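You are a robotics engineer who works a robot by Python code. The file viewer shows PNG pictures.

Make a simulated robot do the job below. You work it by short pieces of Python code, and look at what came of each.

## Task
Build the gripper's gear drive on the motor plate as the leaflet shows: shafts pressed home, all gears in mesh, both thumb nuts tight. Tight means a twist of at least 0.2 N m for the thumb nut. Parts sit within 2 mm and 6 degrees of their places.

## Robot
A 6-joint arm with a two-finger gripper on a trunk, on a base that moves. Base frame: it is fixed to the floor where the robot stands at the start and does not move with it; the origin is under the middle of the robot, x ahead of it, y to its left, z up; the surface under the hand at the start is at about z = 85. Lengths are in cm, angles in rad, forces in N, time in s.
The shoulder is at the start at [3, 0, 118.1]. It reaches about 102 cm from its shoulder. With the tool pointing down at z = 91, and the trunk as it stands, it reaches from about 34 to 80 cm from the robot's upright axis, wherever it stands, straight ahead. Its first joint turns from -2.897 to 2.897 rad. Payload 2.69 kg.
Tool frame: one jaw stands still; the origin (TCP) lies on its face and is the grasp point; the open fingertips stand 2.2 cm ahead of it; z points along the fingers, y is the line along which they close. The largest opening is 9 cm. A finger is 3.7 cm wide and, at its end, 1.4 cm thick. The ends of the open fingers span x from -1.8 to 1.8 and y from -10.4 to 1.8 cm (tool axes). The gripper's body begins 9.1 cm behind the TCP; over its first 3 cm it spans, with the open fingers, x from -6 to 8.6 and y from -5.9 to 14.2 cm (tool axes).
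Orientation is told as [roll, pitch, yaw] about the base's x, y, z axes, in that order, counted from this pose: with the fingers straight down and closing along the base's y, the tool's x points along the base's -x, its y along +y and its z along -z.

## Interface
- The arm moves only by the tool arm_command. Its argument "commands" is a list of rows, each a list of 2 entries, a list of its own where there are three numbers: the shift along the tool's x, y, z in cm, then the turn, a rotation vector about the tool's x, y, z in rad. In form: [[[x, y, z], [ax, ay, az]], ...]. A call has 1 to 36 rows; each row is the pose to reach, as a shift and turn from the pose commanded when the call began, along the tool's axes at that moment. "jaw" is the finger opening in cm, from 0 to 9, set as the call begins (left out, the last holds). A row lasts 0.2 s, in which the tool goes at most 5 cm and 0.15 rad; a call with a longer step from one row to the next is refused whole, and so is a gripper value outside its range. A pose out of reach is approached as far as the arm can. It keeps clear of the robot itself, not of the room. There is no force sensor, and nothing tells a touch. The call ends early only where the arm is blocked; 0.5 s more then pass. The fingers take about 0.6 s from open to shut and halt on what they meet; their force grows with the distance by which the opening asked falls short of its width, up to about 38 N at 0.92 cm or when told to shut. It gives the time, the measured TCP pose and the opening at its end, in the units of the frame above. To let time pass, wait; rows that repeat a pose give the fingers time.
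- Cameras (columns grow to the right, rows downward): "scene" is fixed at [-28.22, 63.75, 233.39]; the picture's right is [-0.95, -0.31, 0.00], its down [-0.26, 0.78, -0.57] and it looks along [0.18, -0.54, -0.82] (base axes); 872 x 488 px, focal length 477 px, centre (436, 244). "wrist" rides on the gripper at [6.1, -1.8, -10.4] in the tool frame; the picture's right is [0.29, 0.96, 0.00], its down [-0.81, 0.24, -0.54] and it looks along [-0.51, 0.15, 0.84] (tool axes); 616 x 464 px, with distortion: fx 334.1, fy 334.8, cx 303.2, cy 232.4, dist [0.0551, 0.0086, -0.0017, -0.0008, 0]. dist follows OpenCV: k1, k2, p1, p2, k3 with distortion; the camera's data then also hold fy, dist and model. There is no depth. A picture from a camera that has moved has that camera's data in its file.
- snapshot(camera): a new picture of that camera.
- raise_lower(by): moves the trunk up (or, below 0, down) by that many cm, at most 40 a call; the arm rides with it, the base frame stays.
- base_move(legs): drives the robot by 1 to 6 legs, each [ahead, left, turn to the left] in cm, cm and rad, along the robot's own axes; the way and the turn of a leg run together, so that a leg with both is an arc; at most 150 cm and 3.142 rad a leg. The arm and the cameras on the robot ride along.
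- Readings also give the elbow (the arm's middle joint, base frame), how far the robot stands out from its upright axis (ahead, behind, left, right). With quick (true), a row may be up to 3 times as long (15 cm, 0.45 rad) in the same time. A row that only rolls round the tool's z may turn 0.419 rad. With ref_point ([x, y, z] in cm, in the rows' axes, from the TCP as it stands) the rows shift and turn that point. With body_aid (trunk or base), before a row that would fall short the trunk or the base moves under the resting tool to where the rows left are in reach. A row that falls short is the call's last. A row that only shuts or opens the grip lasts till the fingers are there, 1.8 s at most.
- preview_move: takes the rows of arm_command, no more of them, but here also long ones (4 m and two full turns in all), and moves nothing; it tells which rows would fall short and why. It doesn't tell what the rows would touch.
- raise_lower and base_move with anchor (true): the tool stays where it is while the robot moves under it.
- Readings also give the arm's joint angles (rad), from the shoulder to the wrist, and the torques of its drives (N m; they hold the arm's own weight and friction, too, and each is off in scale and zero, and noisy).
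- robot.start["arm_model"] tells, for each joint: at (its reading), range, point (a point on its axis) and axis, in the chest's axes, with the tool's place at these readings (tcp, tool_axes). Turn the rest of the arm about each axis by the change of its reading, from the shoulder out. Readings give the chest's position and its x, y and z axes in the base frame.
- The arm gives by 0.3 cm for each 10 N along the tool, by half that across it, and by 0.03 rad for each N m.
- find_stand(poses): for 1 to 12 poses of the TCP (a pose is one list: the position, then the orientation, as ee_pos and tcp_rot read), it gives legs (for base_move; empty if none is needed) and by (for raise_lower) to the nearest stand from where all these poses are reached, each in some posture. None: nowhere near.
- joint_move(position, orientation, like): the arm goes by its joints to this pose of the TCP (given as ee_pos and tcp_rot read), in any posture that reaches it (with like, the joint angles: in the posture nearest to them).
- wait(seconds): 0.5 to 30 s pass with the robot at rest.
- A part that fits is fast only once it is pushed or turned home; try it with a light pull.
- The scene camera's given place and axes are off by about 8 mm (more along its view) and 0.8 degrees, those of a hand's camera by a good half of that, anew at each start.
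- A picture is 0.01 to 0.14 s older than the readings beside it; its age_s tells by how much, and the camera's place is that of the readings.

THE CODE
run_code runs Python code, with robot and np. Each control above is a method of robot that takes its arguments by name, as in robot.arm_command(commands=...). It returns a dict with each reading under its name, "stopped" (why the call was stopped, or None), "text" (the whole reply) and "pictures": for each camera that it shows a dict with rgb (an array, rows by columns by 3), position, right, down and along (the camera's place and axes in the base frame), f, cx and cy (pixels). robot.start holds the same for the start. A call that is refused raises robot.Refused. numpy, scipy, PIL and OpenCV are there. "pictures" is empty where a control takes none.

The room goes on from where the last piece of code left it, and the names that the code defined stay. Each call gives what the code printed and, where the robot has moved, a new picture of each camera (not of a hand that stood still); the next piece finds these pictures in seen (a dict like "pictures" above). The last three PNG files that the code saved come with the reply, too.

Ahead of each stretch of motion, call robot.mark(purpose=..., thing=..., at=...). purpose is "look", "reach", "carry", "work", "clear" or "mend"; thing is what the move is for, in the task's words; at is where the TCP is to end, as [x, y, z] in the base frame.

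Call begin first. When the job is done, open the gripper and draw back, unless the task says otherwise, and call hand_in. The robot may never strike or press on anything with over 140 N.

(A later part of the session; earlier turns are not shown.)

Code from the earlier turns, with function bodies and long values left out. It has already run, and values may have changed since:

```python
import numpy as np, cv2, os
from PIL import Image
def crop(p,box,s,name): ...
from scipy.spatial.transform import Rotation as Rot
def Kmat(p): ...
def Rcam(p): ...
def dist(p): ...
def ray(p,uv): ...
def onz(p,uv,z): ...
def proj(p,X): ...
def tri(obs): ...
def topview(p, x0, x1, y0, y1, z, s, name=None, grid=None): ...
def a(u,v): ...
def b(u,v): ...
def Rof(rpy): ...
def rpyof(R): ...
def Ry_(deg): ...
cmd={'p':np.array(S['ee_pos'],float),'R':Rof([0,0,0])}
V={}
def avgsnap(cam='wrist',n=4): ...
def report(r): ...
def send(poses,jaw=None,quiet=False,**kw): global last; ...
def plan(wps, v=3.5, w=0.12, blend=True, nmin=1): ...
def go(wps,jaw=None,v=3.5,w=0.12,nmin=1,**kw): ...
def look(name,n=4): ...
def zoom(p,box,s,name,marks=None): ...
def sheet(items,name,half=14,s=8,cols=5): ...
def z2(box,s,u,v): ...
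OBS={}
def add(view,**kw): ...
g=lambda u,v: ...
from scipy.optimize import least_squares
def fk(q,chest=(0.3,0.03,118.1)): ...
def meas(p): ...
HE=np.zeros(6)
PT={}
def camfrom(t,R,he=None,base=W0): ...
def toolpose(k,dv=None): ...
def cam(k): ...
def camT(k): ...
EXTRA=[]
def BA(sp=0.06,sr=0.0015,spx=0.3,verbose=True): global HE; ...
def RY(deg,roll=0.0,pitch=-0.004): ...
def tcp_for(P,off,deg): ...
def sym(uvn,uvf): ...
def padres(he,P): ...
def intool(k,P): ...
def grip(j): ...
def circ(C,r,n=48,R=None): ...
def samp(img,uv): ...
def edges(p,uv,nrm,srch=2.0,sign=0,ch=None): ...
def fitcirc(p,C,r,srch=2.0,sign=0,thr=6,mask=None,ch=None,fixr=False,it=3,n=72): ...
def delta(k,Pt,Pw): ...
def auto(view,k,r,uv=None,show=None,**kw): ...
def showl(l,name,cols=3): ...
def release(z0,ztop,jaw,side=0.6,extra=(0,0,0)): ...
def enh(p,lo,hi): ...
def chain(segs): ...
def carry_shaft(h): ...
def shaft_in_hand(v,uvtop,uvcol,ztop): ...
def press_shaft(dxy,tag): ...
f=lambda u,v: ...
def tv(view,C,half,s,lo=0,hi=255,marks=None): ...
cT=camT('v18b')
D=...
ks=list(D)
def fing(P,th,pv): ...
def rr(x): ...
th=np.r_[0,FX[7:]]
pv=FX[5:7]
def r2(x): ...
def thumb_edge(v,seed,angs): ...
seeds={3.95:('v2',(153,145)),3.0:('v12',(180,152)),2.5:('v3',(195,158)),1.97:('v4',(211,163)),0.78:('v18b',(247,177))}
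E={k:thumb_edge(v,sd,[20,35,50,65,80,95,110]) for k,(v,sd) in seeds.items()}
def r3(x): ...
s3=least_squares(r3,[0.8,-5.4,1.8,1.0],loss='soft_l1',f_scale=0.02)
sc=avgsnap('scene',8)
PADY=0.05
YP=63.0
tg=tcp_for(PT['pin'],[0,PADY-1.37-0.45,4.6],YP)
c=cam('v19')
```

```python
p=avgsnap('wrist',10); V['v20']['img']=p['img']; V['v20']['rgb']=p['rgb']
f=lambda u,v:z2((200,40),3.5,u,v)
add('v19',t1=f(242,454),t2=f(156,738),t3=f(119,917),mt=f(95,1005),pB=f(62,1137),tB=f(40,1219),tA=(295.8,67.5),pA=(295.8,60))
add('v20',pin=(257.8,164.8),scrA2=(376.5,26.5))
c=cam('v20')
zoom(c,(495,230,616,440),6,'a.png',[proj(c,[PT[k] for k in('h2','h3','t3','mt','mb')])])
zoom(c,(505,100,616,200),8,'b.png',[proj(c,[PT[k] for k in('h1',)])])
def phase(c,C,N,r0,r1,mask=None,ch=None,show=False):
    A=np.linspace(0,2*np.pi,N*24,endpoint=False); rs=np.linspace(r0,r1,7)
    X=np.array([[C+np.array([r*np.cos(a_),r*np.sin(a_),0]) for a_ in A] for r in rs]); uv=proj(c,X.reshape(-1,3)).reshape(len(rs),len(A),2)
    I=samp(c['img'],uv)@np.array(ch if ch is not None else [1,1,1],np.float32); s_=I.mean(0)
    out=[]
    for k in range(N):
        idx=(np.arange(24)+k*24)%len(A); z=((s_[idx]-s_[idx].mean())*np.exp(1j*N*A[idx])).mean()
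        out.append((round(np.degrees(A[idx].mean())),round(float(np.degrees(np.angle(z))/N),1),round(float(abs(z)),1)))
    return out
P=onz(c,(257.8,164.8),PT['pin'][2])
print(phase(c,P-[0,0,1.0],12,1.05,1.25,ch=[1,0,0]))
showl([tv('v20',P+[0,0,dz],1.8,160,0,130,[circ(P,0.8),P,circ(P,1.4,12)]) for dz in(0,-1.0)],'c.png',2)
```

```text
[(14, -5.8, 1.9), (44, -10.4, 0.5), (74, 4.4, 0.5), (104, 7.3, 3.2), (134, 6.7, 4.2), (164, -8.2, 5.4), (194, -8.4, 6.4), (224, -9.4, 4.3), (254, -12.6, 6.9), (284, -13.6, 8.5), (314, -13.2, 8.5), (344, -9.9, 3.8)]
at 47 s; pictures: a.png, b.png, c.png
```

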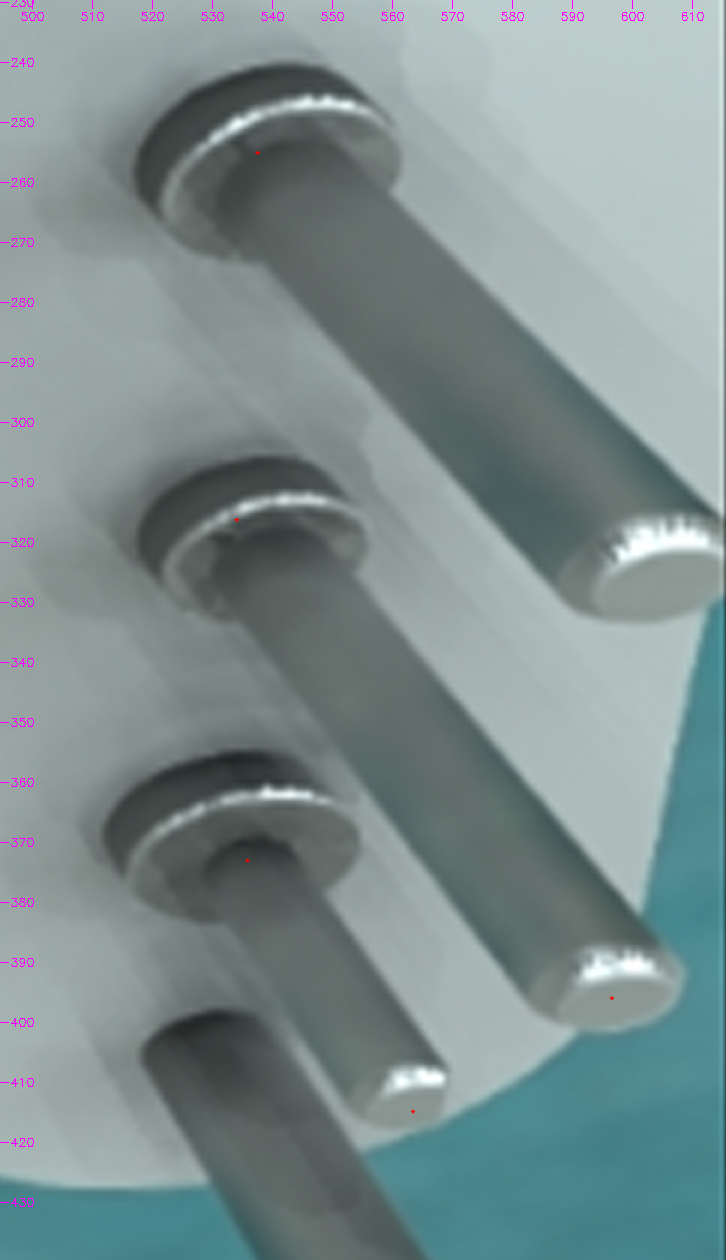

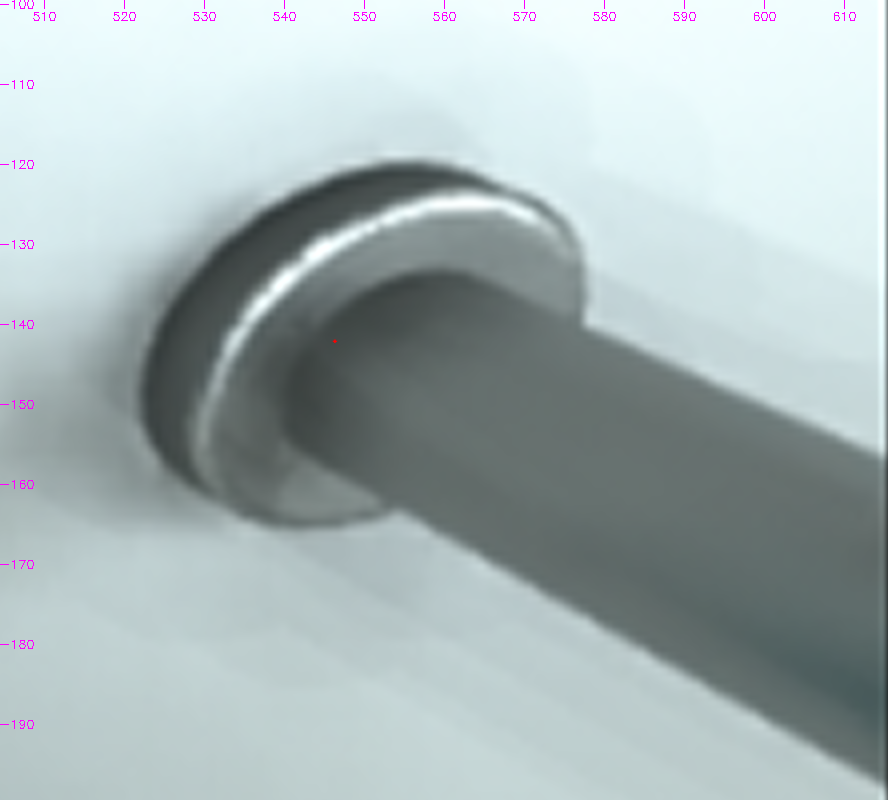

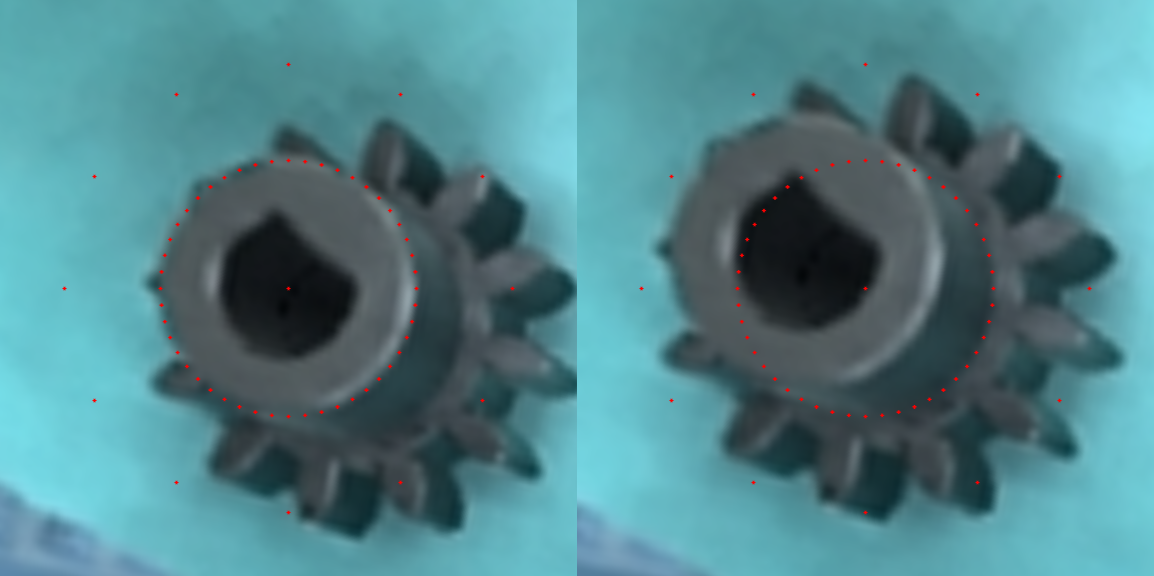

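```python
f=lambda u,v:z2((495,230),6,u,v)
add('v20',t2=f(664,585),t3=f(612,1003),mt=f(407,1107),mb=f(245,860),pin=(257.6,164.6))
EXTRA.append(lambda he,P:np.r_[P['t2'][2]-P['t3'][2],P['pA'][2]-P['pB'][2],P['tA'][2]-P['tB'][2],(P['mt']-P['mb'])[:2],(P['tA']-P['pA'])[:2],(P['tB']-P['pB'])[:2],P['g1'][2]-P['g2'][2],P['scrA'][2]-P['scrA2'][2]]/0.03)
BA(verbose=False)
for k in('pA','tA','pB','tB','mb','mt','t2','t3','h1','h2','h3','g1','g2','nut1','pin','scrA2'): print(k,np.round(PT[k],2))
PADY=padres(HE,None)*0.06+0.04-0.04; print('PADY',PADY, 'act-cmd',toolpose('v20')[0]-cmd['p'])
d=delta('v20',[0,PADY-1.32-0.07,0.27],PT['pin']); print(d, cmd['p']+d)
tg=cmd['p']+d; tg[2]=87.45; y=cmd['R'][:,1]
send([(tg+y*0.4+[0,0,3.3],cmd['R']),(tg+y*0.4+[0,0,2.0],cmd['R']),(tg+y*0.35+[0,0,0.9],cmd['R']),(tg+y*0.25+[0,0,0.3],cmd['R']),(tg+y*0.08+[0,0,0.05],cmd['R']),(tg,cmd['R'])])
look('v21'); c=cam('v21')
zoom(enh(c,0,150),(180,120,330,270),7,'a.png',[proj(c,circ(PT['pin'],0.8))]);
```

```text
cost 71.3 HE [ 0.2168  0.5677 -0.025  -0.0017 -0.0068 -0.0019] sd [0.0525 0.0436 0.2997 0.0013 0.0011 0.0013]
pA [50.56 27.04 93.88]
tA [50.54 27.07 95.63]
pB [47.97 47.08 93.87]
tB [47.98 47.1  95.65]
mb [48.43 43.62 91.42]
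mt [48.44 43.68 93.41]
t2 [49.55 36.19 94.76]
t3 [48.92 39.92 94.78]
h1 [50.01 31.42 91.08]
h2 [49.39 36.22 91.08]
h3 [48.92 39.83 91.08]
g1 [48.95  7.73 88.63]
g2 [47.82 15.66 88.63]
nut1 [38.76 33.06 86.45]
pin [60.41 31.8  87.18]
scrA2 [54.36 27.44 85.79]
PADY 0.03371143259134394 act-cmd [ 0.16123068 -0.07085134  0.05223874]
[ 0.19592564 -0.12964492 -4.36501687] [59.04430655 32.48943221 87.40081869]
t 48.6 ee [59.16, 32.58, 87.35] rot [0.0, 0.001, 1.099] w 3.81 | cmd [59.04 32.49 87.45] err [ 0.12  0.09 -0.1 ] [-0.0009  0.0005 -0.0006] stopped None
   q [-0.527, 1.002, 0.0, 1.401, 0.0, 0.735, -0.574] tau [-0.96, -29.83, 0.02, -6.93, -0.08, 0.04, -0.01] chest [0.48, 0.18, 118.13]
v21 cam in tool [  6.11  -1.82 -10.56]
at 49 s; pictures: scene, wrist, a.png
```

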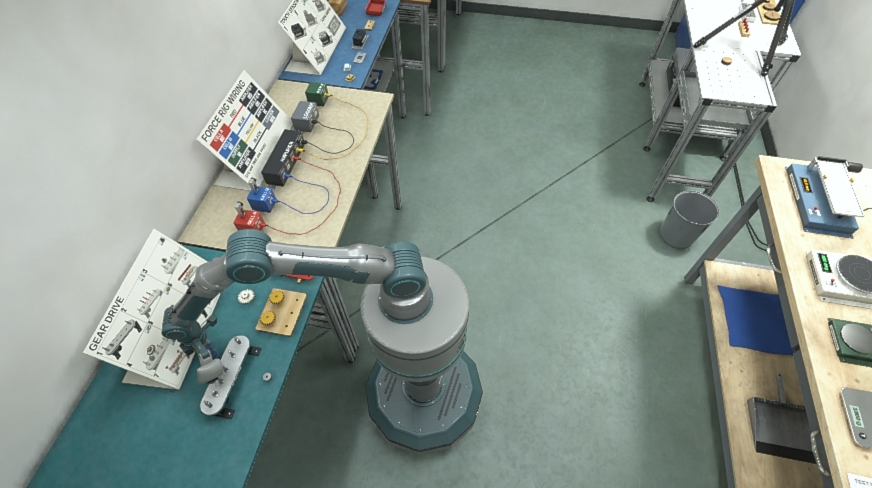

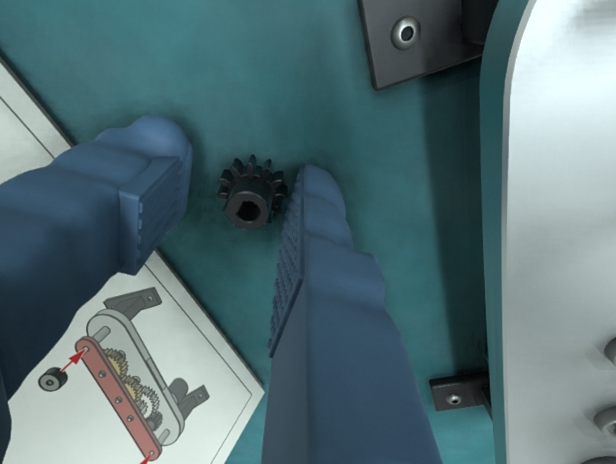

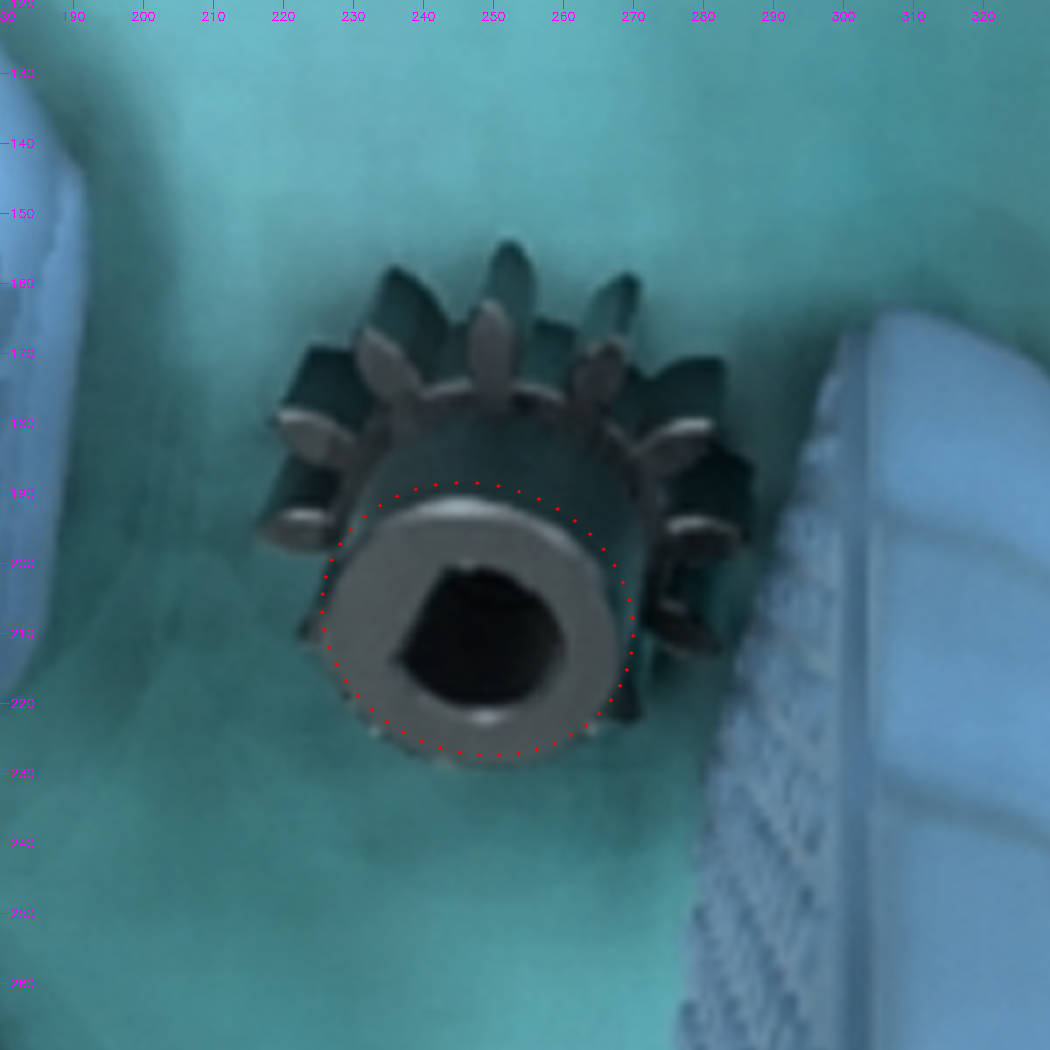

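```python
add('v21',pin=(246.6,210.2),scrA2=(405,33.5))
grip(0)
look('v22',8); c=cam('v22')
zoom(enh(c,0,150),(180,120,330,270),7,'a.png');
```

```text
t 49.4 ee [59.18, 32.59, 87.57] rot [0.0, 0.002, 1.099] w 1.94 | cmd [59.04 32.49 87.45] err [0.14 0.1  0.12] [-0.0018  0.0009 -0.0006] stopped None
   q [-0.525, 1.002, 0.0, 1.4, -0.002, 0.738, -0.574] tau [-1.53, -28.56, 0.04, -6.28, 0.05, 0.06, 0.0] chest [0.45, 0.15, 118.13]
v22 cam in tool [  6.26  -1.89 -10.43]
at 49 s; pictures: scene, wrist, a.png
```

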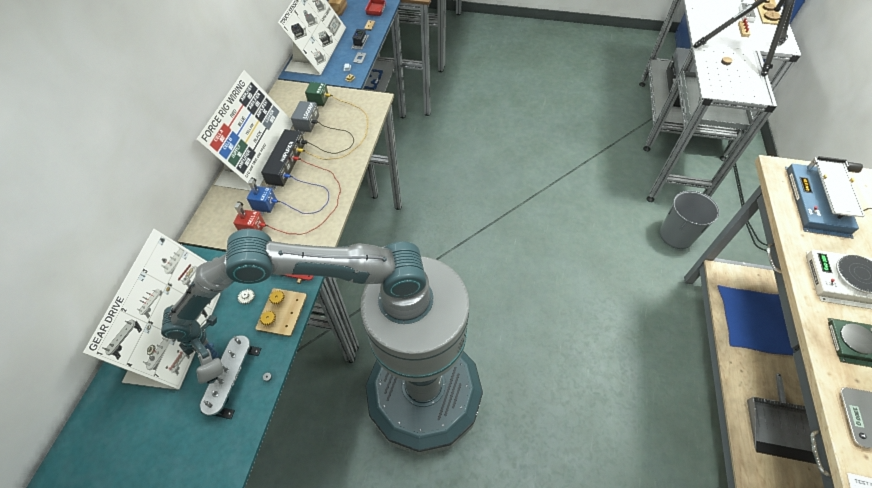

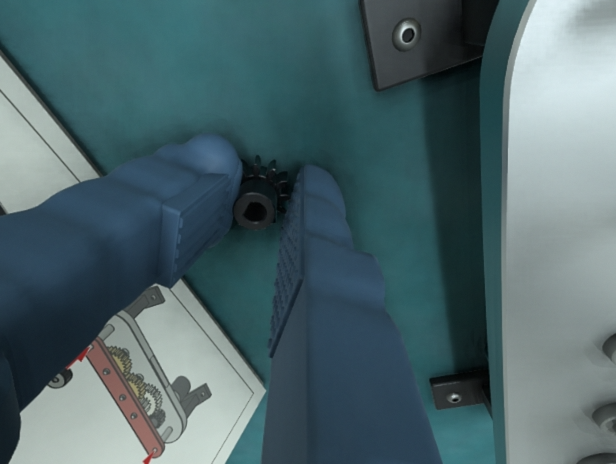

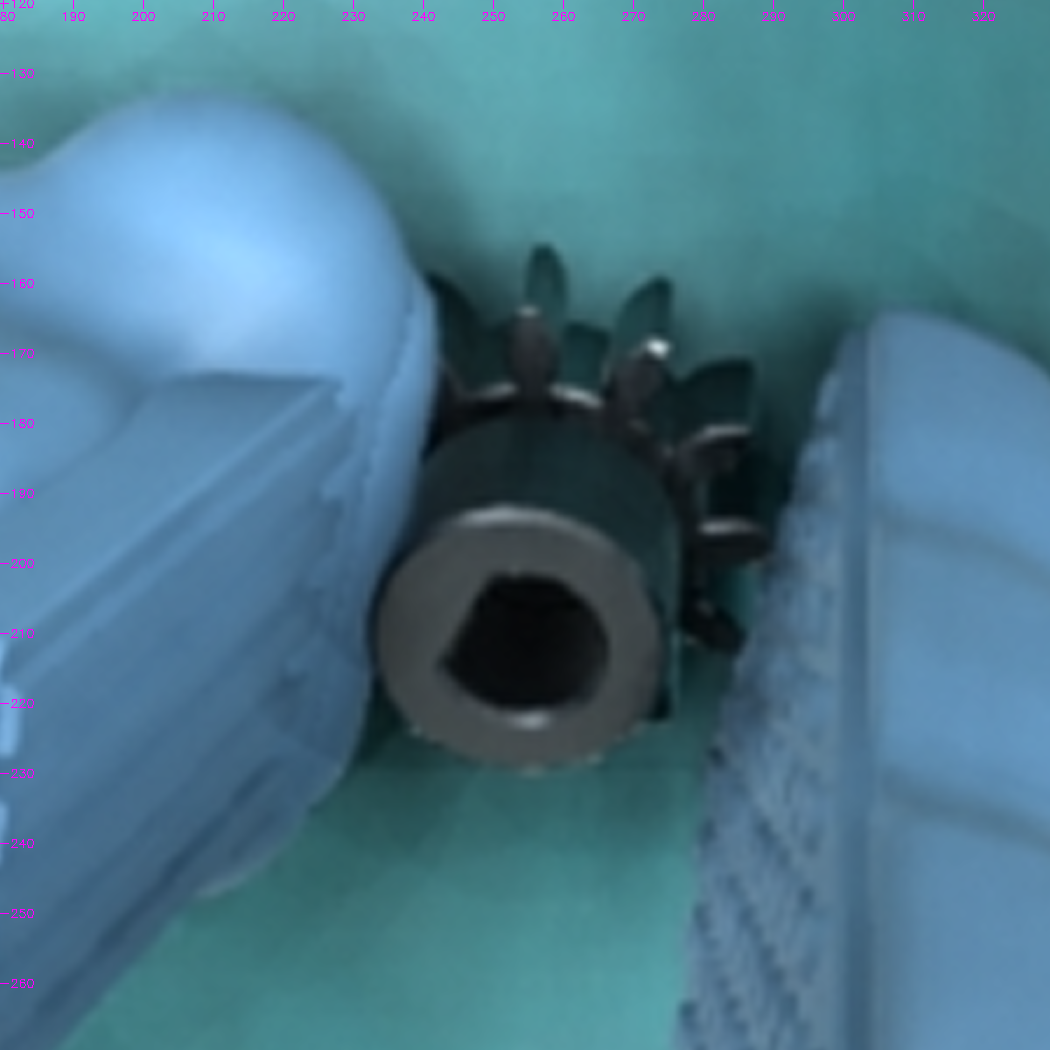

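```python
robot.mark(purpose='carry',thing='pinion',at=[49.5,44.1,93.7])
p0=cmd['p'].copy()
send([(p0+[0,0,dz],cmd['R']) for dz in(0.4,1.2,2.2,3.0)])
look('v23',8); c=cam('v23')
ims=[zoom(enh(V[v],0,130),(215,140,305,240),7,None) for v in('v22','v23')]; Image.fromarray(np.hstack(ims)).save('a.png')
```

```text
t 50.6 ee [58.99, 32.63, 90.49] rot [0.0, 0.002, 1.099] w 1.49 | cmd [59.04 32.49 90.45] err [-0.05  0.14  0.04] [-0.0018  0.0009 -0.0006] stopped None
   q [-0.527, 0.951, 0.0, 1.412, 0.0, 0.777, -0.572] tau [-1.12, -29.91, 0.15, -6.89, -0.09, 0.13, 0.03] chest [0.46, 0.17, 118.13]
v23 cam in tool [  6.19  -1.94 -10.38]
at 51 s; pictures: scene, wrist, a.png
```

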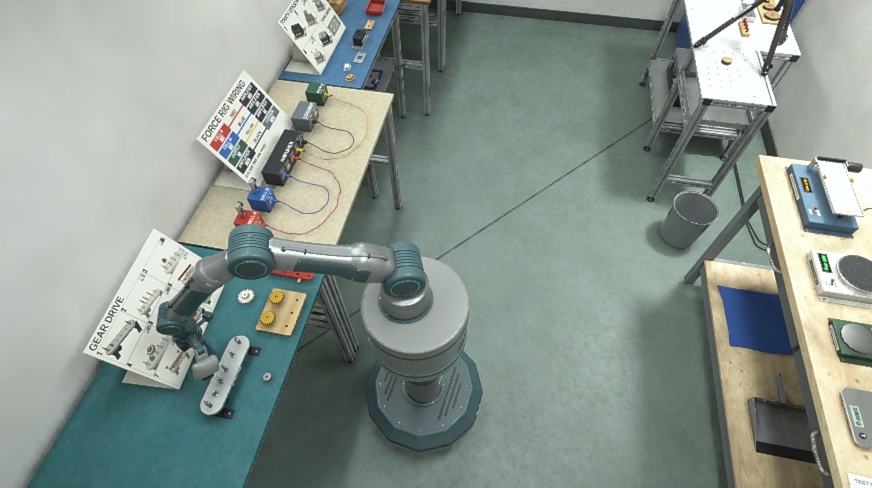

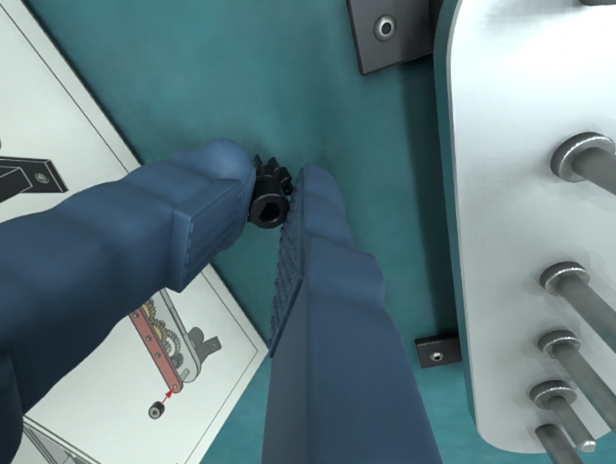

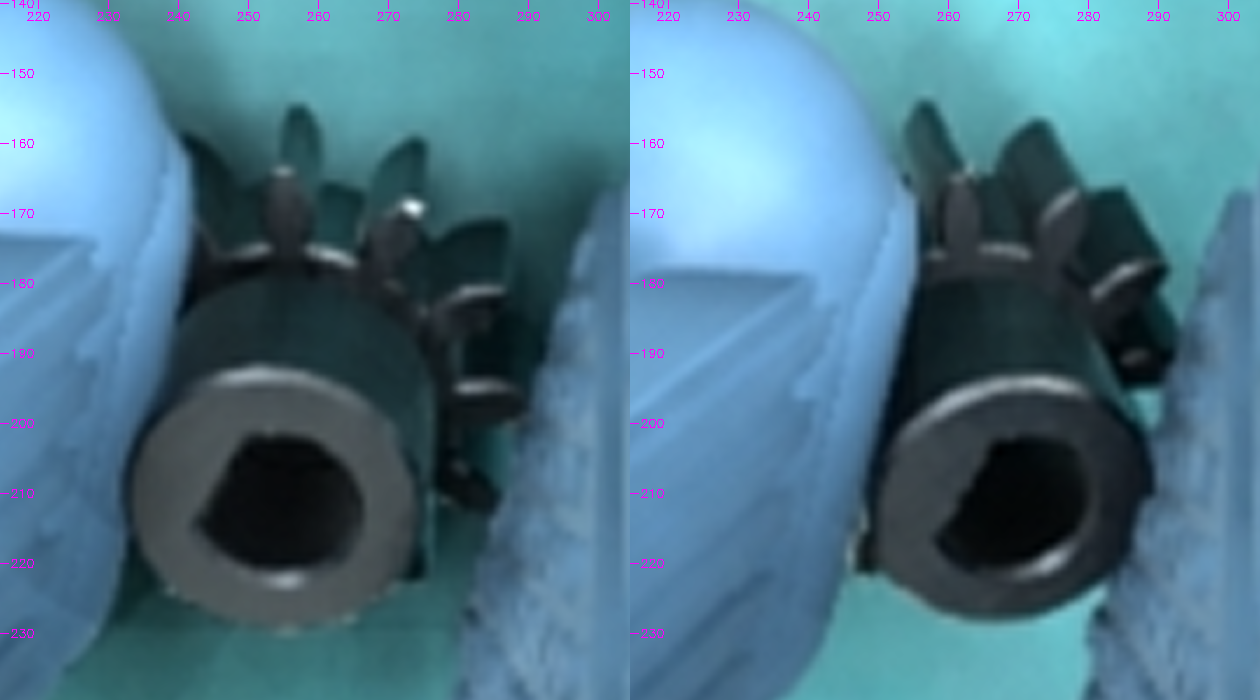

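```python
BA(verbose=False)
cT=camT('v23')
f1=lambda u,v:z2((215,140),7,u,v); f2=lambda u,v:z2((215,140),7,u-630,v); f0=lambda u,v:z2((180,120),7,u,v)
p21=dict(b0=f0(510,241),t0=f0(490,303),b1=f0(632,273),t1=f0(618,343),b2=f0(722,358),t2=f0(710,426),bm=f0(393,267),tm=f0(365,335),d1=f0(450,567),d2=f0(392,660))
p22=dict(b0=f1(298,104),t0=f1(283,168),b1=f1(420,138),t1=f1(420,203),b2=f1(505,220),t2=f1(503,291),d1=f1(245,435),d2=f1(193,526))
p23=dict(b0=f2(925,100),t0=f2(965,170),b1=f2(1043,120),t1=f2(1082,190),b2=f2(1125,190),t2=f2(1165,266),d1=f2(993,441),d2=f2(934,541))
top21=intool('v21',PT['pin']); print('top21',top21)
def pin_model(x):  # hub height, teeth height, tip radius, D radius, D half angle ; body frame: origin hub top, z down, flat normal at angle 0
    hh,ht,rt,rd,ad=x; M={}
    for nm,k in(('m',2),('0',3),('1',4),('2',5)):
        a_=np.radians(30*k); M['t'+nm]=[rt*np.cos(a_),rt*np.sin(a_),hh]; M['b'+nm]=[rt*np.cos(a_),rt*np.sin(a_),hh+ht]
    M['d1']=[rd*np.cos(ad),rd*np.sin(ad),0]; M['d2']=[rd*np.cos(ad),-rd*np.sin(ad),0]; return M
def bodyR(r): return Rot.from_euler('x',r[0]).as_matrix()@Rot.from_euler('y',r[1]).as_matrix()@Rot.from_euler('z',r[2]).as_matrix()
def rr(x):
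    M=pin_model(x[:5]); R=bodyR([0,0,x[5]]); t=np.r_[x[6:8],top21[2]]
    return np.concatenate([proj(cT,t+R@M[k])[0]-uv for k,uv in p21.items()]+[proj(cT,t)[0]-(246.6,210.2)])
s=least_squares(rr,[1,1,1.35,0.42,0.9,np.radians(-75),0,-1.4]); print(np.round(s.x,3),np.degrees(s.x[5]),np.round(s.fun,1)); PM=pin_model(s.x[:5]); x21=s.x.copy()
def pinpose(pp,cen):
    def rr(x):
        R=bodyR(x[3:]); t=x[:3]
        return np.concatenate([proj(cT,t+R@PM[k])[0]-uv for k,uv in pp.items()]+[(proj(cT,t)[0]-cen)*2])
    s=least_squares(rr,[0,-1.2,0.25,0,0,x21[5]]); sd=np.sqrt(np.diag(np.linalg.inv(s.jac.T@s.jac)))*0.4
    print(np.round(s.x[:3],2),np.round(np.degrees(s.x[3:]),1),'sd',np.round(sd[:3],2),np.round(np.degrees(sd[3:]),1),np.round(s.fun,1)); return s.x
x22=pinpose(p22,f1(274,499)); x23=pinpose(p23,f2(1008,497))
def pinmarks(x):
    R=bodyR(x[3:]); t=x[:3]; return [proj(cT,circ(t,0.78,36,R)),proj(cT,[t+R@PM[k] for k in PM]),proj(cT,circ(t+R@[0,0,x21[0]],0.8,36,R))]
R=bodyR(x23[3:]); t=x23[:3]
for z in(0,0.25,0.5,0.75,1.0): print(z,np.round(t+R@np.array([0,0,z])+Rot.from_euler('x',x23[3]).apply([0,-0.8,0]),2))
print('hub edge at pad',t+Rot.from_euler('x',x23[3]).apply([0,0.8,0]),'teeth at pad',t+Rot.from_euler('x',x23[3]).apply([0,1.31,x21[0]]))
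ims=[zoom(enh(V[v],0,130),(215,140,305,240),7,None,pinmarks(x)) for v,x in(('v22',x22),('v23',x23))]; Image.fromarray(np.hstack(ims)).save('a.png')
```

```text
cost 72.6 HE [ 0.2311  0.5549 -0.0247 -0.0017 -0.007  -0.0018] sd [0.05   0.0416 0.2997 0.0013 0.001  0.0012]
top21 [ 0.02752528 -1.50517714  0.28488641]
[ 1.043  0.968  1.334  0.373  0.788 -1.81   0.101 -1.505] -103.68994838551805 [ 0.4 -0.3 -0.  -0.   0.1  0.5 -0.1 -0.1 -0.6  0.6 -0.3  0.9  0.2 -0.6
 -0.1 -1.  -4.5  1.1  4.5  0.6  0.4 -1.7]
[ 0.29 -1.26 -0.03] [   4.    -0.4 -100.9] sd [0.05 0.01 0.08] [0.5 0.7 0.6] [-0.1 -1.2  0.9 -0.6 -0.2 -0.2 -0.2  0.5 -0.6  0.8  0.3  1.2 -3.5  1.3
  3.9  1.4 -0.2 -1.6]
[ 0.28 -0.74  0.28] [  20.    -1.  -101.3] sd [0.05 0.01 0.09] [0.5 0.7 0.6] [-0.  -1.   0.4 -0.2 -0.3 -0.2  1.   0.6 -1.1  0.6  0.5  0.7 -4.6  1.8
  3.4 -0.1  0.3 -1.2]
0 [ 0.28 -1.49  0.01]
0.25 [ 0.27 -1.57  0.24]
0.5 [ 0.27 -1.66  0.48]
0.75 [ 0.26 -1.74  0.71]
1.0 [ 0.26 -1.83  0.95]
hub edge at pad [0.27521497 0.01519061 0.55345762] teeth at pad [0.27521497 0.13761827 1.70757512]
at 51 s; pictures: a.png
```

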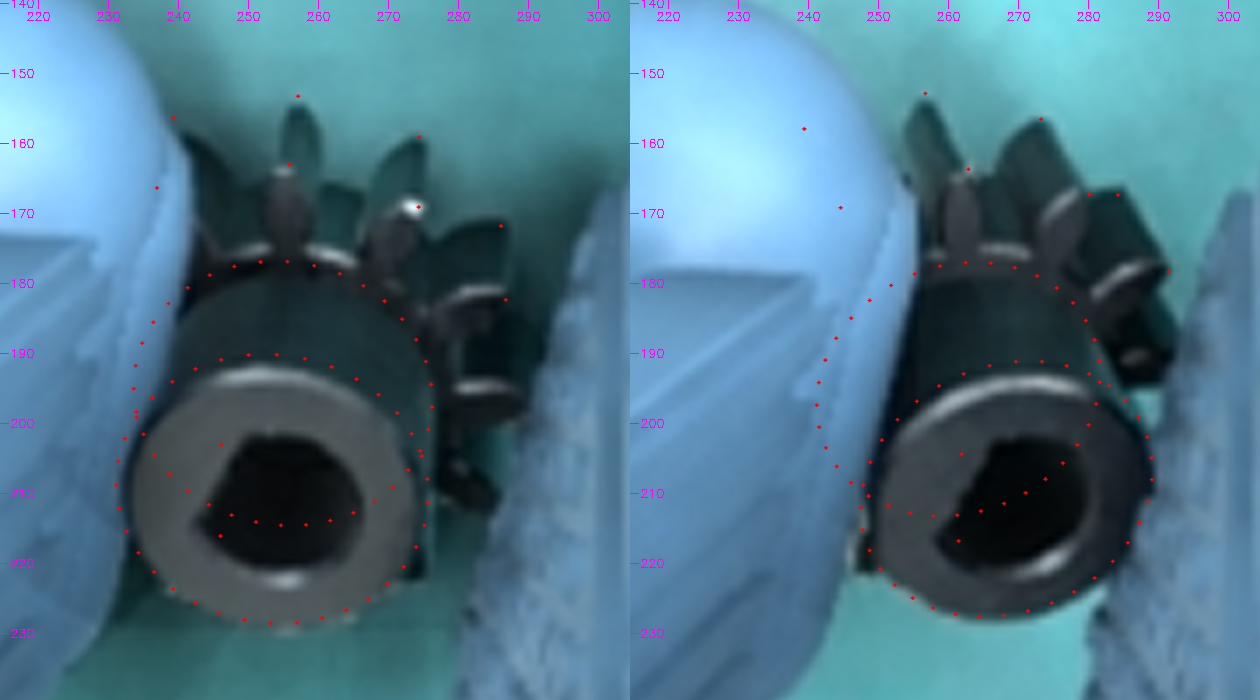

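```python
def pin_model(x):
    hh,ht,rt,rd,ad=x; M={}
    for nm,k in(('m',1),('0',2),('1',3),('2',4)):
        a_=np.radians(30*k); M['t'+nm]=[rt*np.cos(a_),rt*np.sin(a_),hh]; M['b'+nm]=[rt*np.cos(a_),rt*np.sin(a_),hh+ht]
    M['d1']=[rd*np.cos(ad),rd*np.sin(ad),0]; M['d2']=[rd*np.cos(ad),-rd*np.sin(ad),0]; return M
def planepts(c,uvs,t,R,h=0):
    o=R.T@(c['position']-t); out=[]
    for uv in uvs:
        d=R.T@ray(c,uv); out.append(o+d*(h-o[2])/d[2])
    return np.array(out)
def rim(v,x,r,angs,h=0,srch=2.5):
    R=bodyR(x[3:]); c=camT(v); P=circ(x[:3]+R@[0,0,h],r,72,Rot.from_euler('x',x[3]).as_matrix()); uv=proj(c,P)
    tg=np.roll(uv,-1,0)-np.roll(uv,1,0); nr=np.c_[tg[:,1],-tg[:,0]]; nr/=np.linalg.norm(nr,axis=1)[:,None]
    e,pk=edges(c,uv,nr,srch,0); idx=[int(a_/5)%72 for a_ in angs]; return e[[i for i in idx if pk[i]>3]]
def rr(x):
    M=pin_model(x[:5]); R=bodyR([0,0,x[5]]); t=np.r_[x[6:8],top21[2]]
    return np.concatenate([proj(cT,t+R@M[k])[0]-uv for k,uv in p21.items()]+[proj(cT,t)[0]-(246.6,210.6)])
s=least_squares(rr,[1,1,1.35,0.42,0.9,np.radians(-75),0,-1.4]); print(np.round(s.x,3),np.degrees(s.x[5]),np.round(s.fun,1)); PM=pin_model(s.x[:5]); x21=s.x.copy()
x22=pinpose(p22,f1(274,502)); x23=pinpose(p23,f2(1008,500))
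R=bodyR(x23[3:]); t=x23[:3]
for z in(0,0.25,0.5,0.75,1.0): print(z,np.round(t+R@np.array([0,0,z])+Rot.from_euler('x',x23[3]).apply([0,-0.8,0]),2))
print('hub edge at pad',t+Rot.from_euler('x',x23[3]).apply([0,0.8,0]),'teeth at pad',t+Rot.from_euler('x',x23[3]).apply([0,1.31,x21[0]]))
ims=[zoom(enh(V[v],0,130),(215,140,305,240),7,None,pinmarks(x)) for v,x in(('v22',x22),('v23',x23))]; Image.fromarray(np.hstack(ims)).save('a.png')
zoom(enh(V['v23'],0,130),(150,125,320,300),7,'b.png');
```

```text
[ 1.227  0.983  1.356  0.441  0.834 -1.312  0.002 -1.482] -75.15669598209497 [ 0.2 -0.2 -0.2  0.1  0.   0.2 -0.2 -0.4 -0.4  0.1 -0.   0.4  0.2 -0.
 -0.2 -0.4 -0.2 -0.2  0.3  0.   0.5  0.4]
[ 0.06 -1.25  0.26] [  1.4  -0.4 -74.7] sd [0.05 0.01 0.09] [0.5 0.7 0.6] [ 0.3 -0.2  0.1 -0.1  0.  -0.1 -1.1  0.1  0.2  0.2  0.1  0.   0.8 -0.8
  0.1 -0.2 -0.2  0.5]
[ 0.02 -0.7   0.62] [ 17.1  -0.5 -74.3] sd [0.05 0.01 0.09] [0.5 0.7 0.6] [ 0.3 -0.4 -0.7  0.2  0.  -0.1 -0.   0.4 -0.2  0.1  0.1 -0.  -0.3 -0.7
 -0.1 -1.2  0.5  0.8]
0 [ 0.02 -1.47  0.39]
0.25 [ 0.02 -1.54  0.63]
0.5 [ 0.02 -1.61  0.87]
0.75 [ 0.02 -1.69  1.1 ]
1.0 [ 0.01 -1.76  1.34]
hub edge at pad [0.02169276 0.06165637 0.85850157] teeth at pad [0.02169276 0.18848265 2.18096776]
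at 51 s; pictures: a.png, b.png
```

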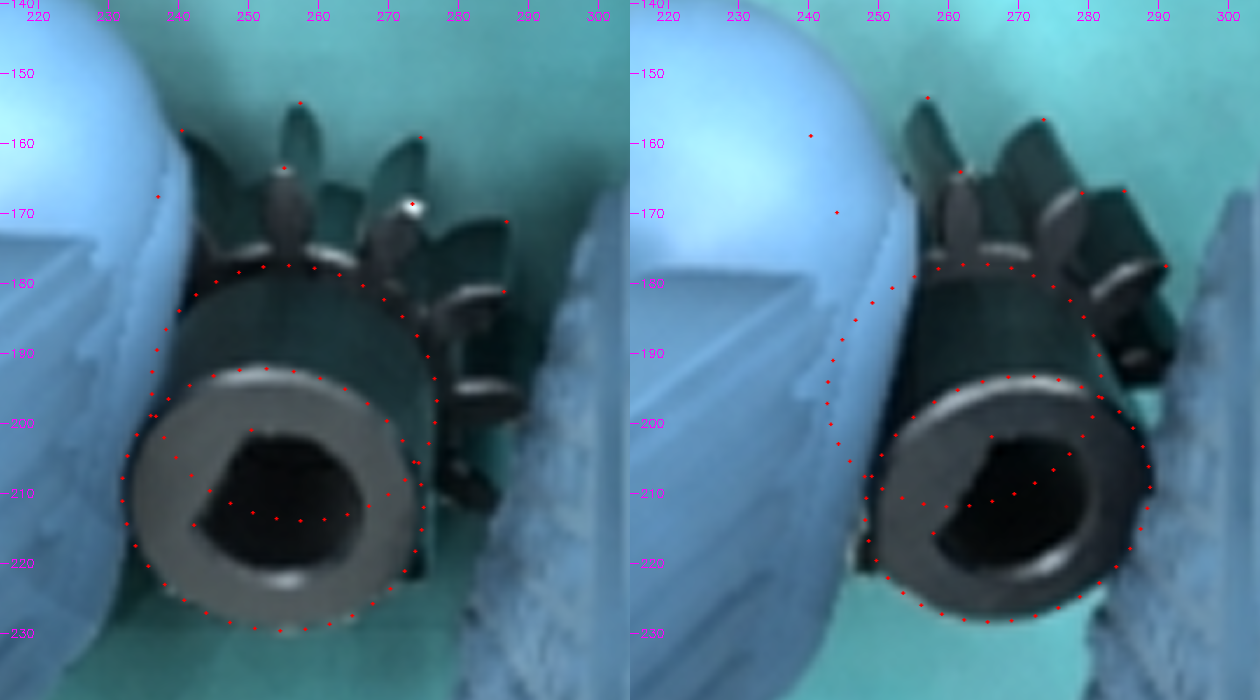

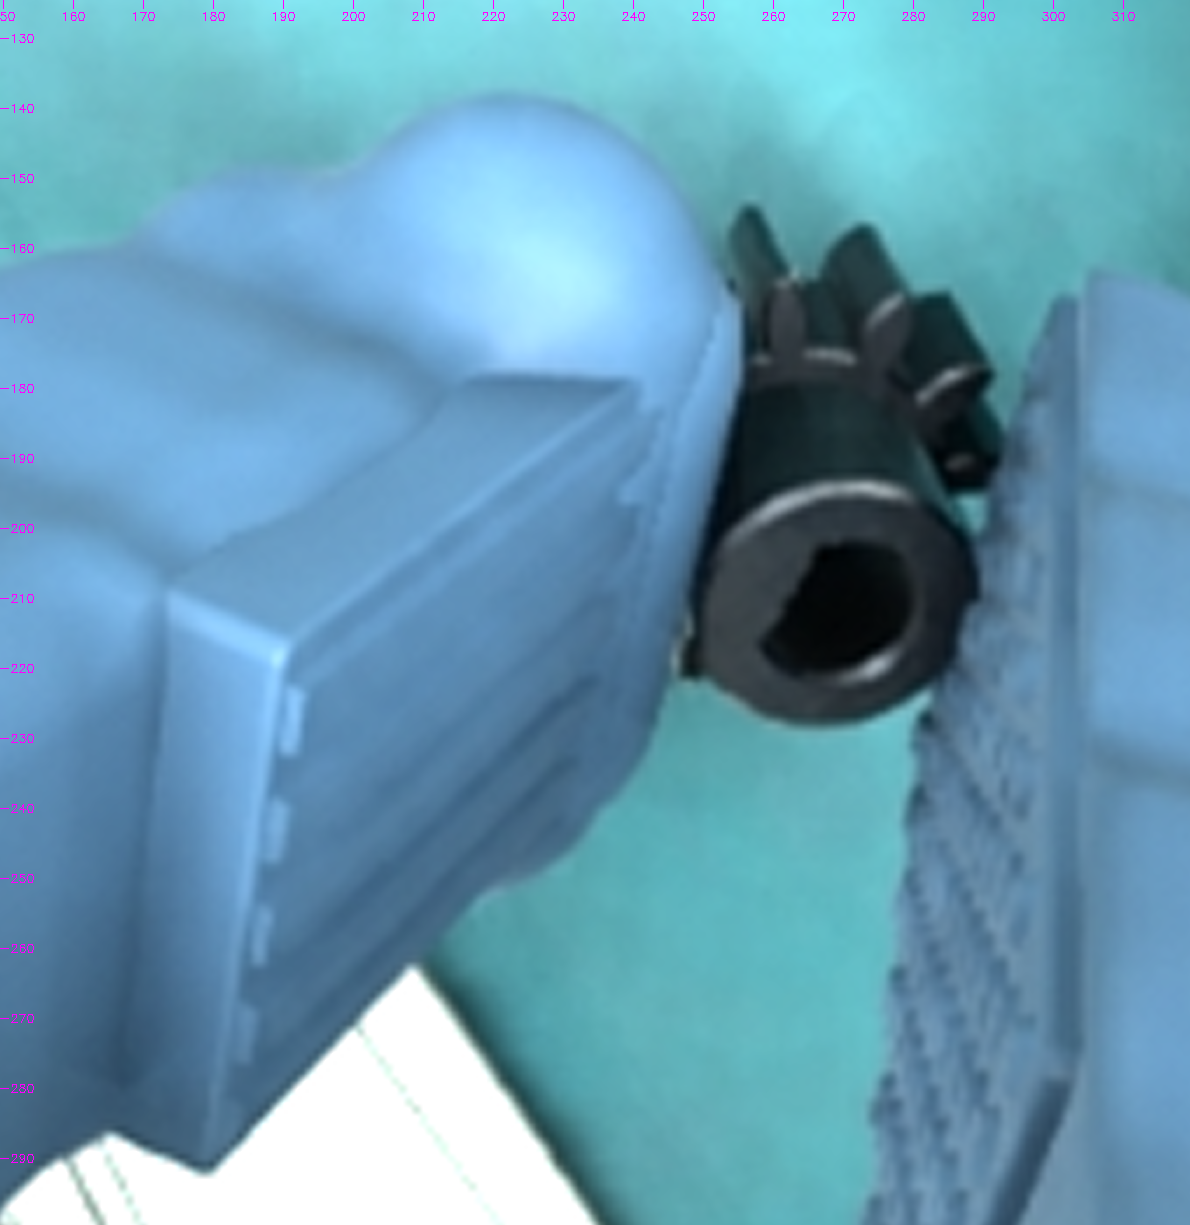

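```python
def worldbody(deg): 
    ex=np.array([np.cos(np.radians(deg)),np.sin(np.radians(deg)),0]); ez=np.array([0,0,-1.]); return np.c_[ex,np.cross(ez,ex),ez]
def tool_for(Ptop,deg,x):
    R=worldbody(deg)@bodyR(x[3:]).T; return np.array(Ptop)-R@x[:3],R
FLAT=189.0
M0=np.r_[PT['mt'][:2],93.41+2.2]
tA_,RA=tool_for(M0+[1.2,-2.7,3.8],FLAT,x23); print(tA_,np.degrees(rpyof(RA)))
p0=cmd['p'].copy()
wps=[(p0+[-0.5,0.3,5],RY(45,0,0)),([56.5,35,100.2],RY(0,0,0)),(tA_+[1.2,-1.2,0.6],None),(tA_,RA)]
Rm=RY(0,0,0); wps[2]=(wps[2][0],Rm@Rot.from_rotvec(Rot.from_matrix(Rm.T@RA).as_rotvec()*0.75).as_matrix())
ps=plan(wps,v=3,w=0.125); print(len(ps))
def rows_of(poses): return [[list(map(float,cmd['R'].T@(p-cmd['p']))),list(map(float,Rot.from_matrix(cmd['R'].T@R).as_rotvec()))] for p,R in poses]
pr=robot.preview_move(commands=rows_of(ps)); print(pr['text'])
```

```text
[ 50.11794686  41.15995744 100.21223114] [ 17.09635407   0.47823161 -65.34909754]
20
every row is in reach
at 51 s; pictures: scene, wrist
```

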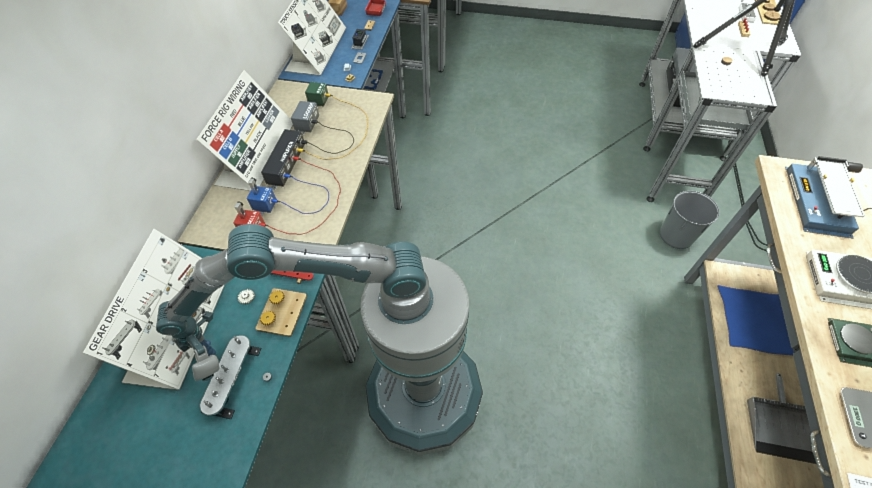

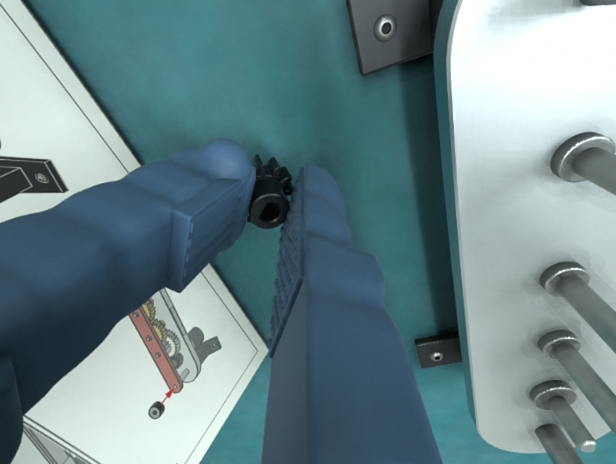

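```python
send(ps)
look('v24',10); c=cam('v24')
zoom(c,(200,0,360,240),5,'a.png',[proj(c,[PT[k] for k in('mt','mb','pB','tB','t3')])])
ims=[zoom(enh(V[v],0,130),(215,140,305,240),7,None,pinmarks(x23)) for v in('v23','v24')]; Image.fromarray(np.hstack(ims)).save('b.png')
```

```text
t 54.9 ee [50.14, 41.1, 100.22] rot [0.3, 0.011, -1.139] w 1.49 | cmd [ 50.12  41.16 100.21] err [ 0.02 -0.06  0.01] [ 0.0031 -0.0004  0.0015] stopped None
   q [-0.75, 0.639, 0.0, 1.77, -0.194, 0.449, 2.054] tau [-0.65, -25.22, 0.09, -7.54, -0.17, -0.51, 0.01] chest [0.32, 0.19, 118.04]
v24 cam in tool [  6.05  -1.68 -10.49]
at 55 s; pictures: scene, wrist, a.png, b.png
```

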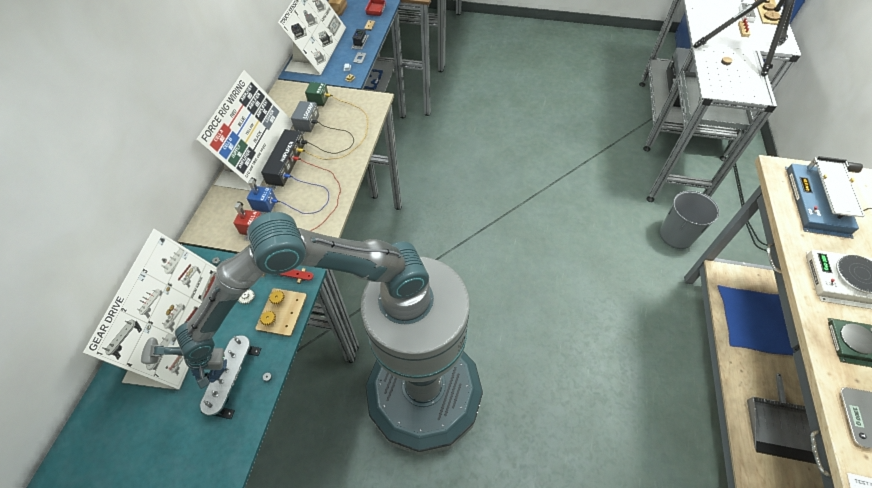

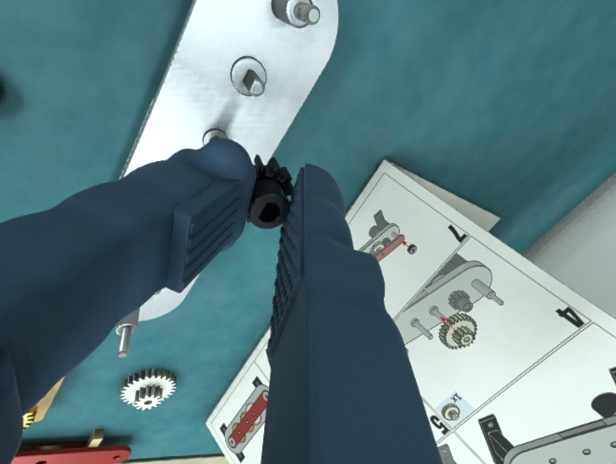

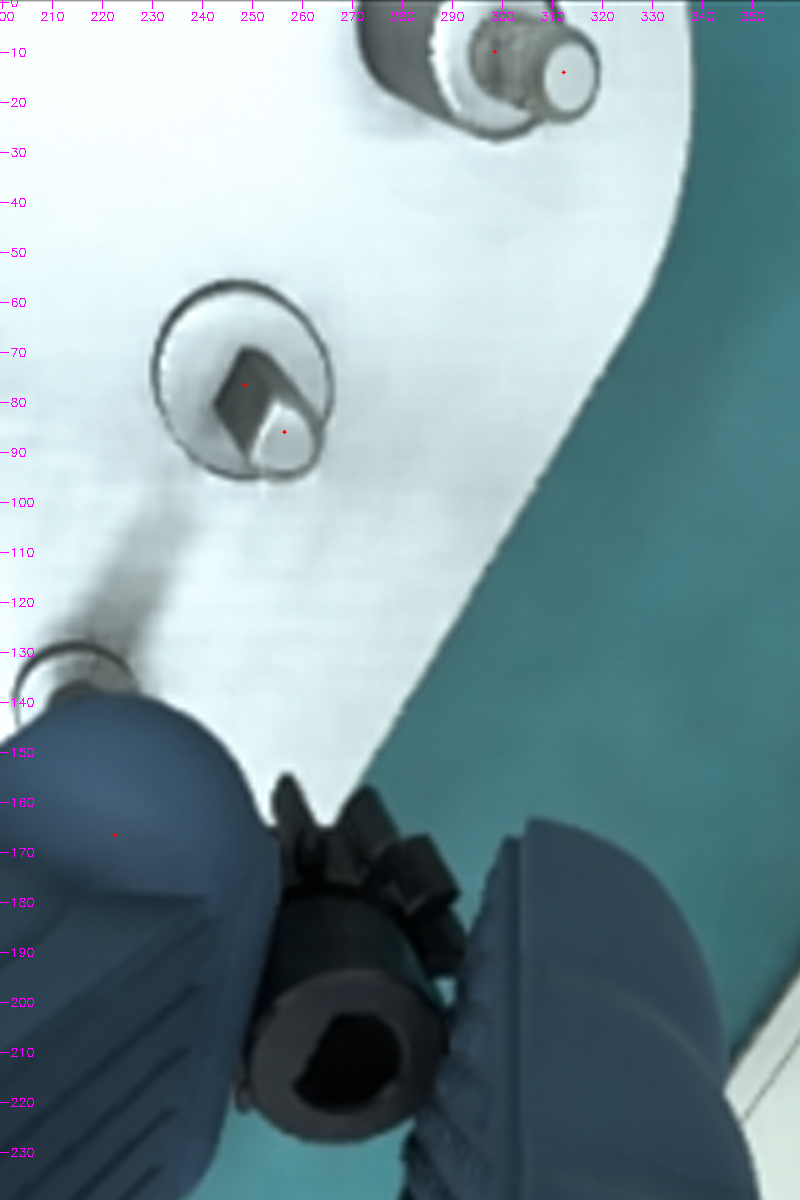

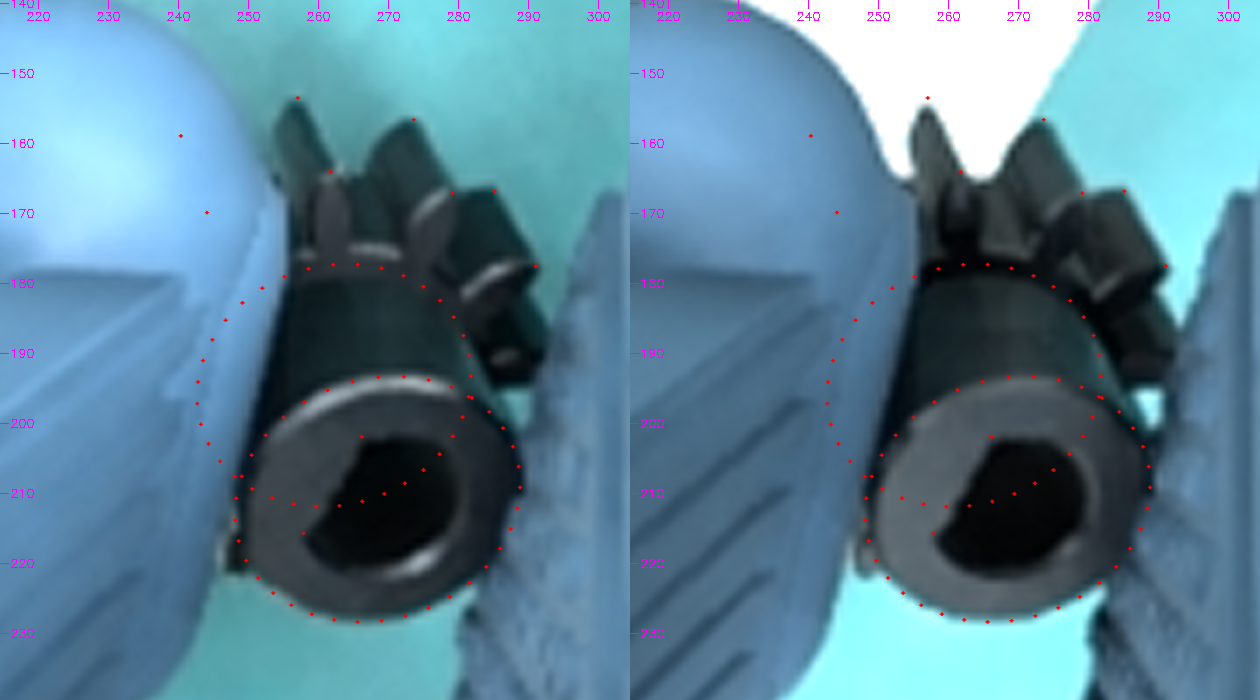

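```python
sh=[]
c=cam('v24')
auto('v24','mb',0.87,uv=(248.3,76.3),sign=1,srch=1.5,show=sh,mask=lambda uv:(uv[:,1]>72)&~((uv[:,0]>247)&(uv[:,1]>80)))
add('v24',tB=(313.0,14.8),pB=(299.6,10.6),mt=(256.3,87.2),tA=(123.0,354.8),pA=(126.3,329.0))
sheet([(k,V['v24'],OBS[('v24',k)]) for k in('tB','pB','mt','tA','pA','mb')],'c.png',half=20,s=8,cols=3)
BA(verbose=False)
for k in('pA','tA','pB','tB','mb','mt','t2','t3','h1','h2','h3'): print(k,np.round(PT[k],2),np.round(proj(cam('v24'),PT[k])[0]-OBS.get(('v24',k),np.nan),1))
showl([tv('v24',PT[k],1.0,330,60,255,[circ(PT[k],0.375,24),PT[k],circ(PT[k],0.88,24)]) for k in('mb','mt')],'a.png',2)
```

```text
v24 mb r 0.928 n 24 sd 0.009 uv [248.5  76.3] off [-0.    0.01  0.  ]
cost 85.6 HE [ 0.2425  0.5321 -0.0706 -0.0027 -0.0075 -0.0017] sd [0.0331 0.0355 0.2213 0.0012 0.001  0.0011]
pA [50.59 27.03 93.91] [0.1 0.6]
tA [50.58 27.05 95.7 ] [-0.4 -0.8]
pB [48.01 47.09 93.92] [-0.3 -0.1]
tB [48.01 47.1  95.71] [-0.  0.]
mb [48.45 43.64 91.46] [0.2 0.3]
mt [48.47 43.66 93.47] [ 0.4 -0.1]
t2 [49.58 36.18 94.82] [nan nan]
t3 [48.95 39.91 94.83] [nan nan]
h1 [50.04 31.41 91.13] [nan nan]
h2 [49.42 36.21 91.13] [nan nan]
h3 [48.95 39.83 91.13] [nan nan]
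at 55 s; pictures: c.png, a.png
```

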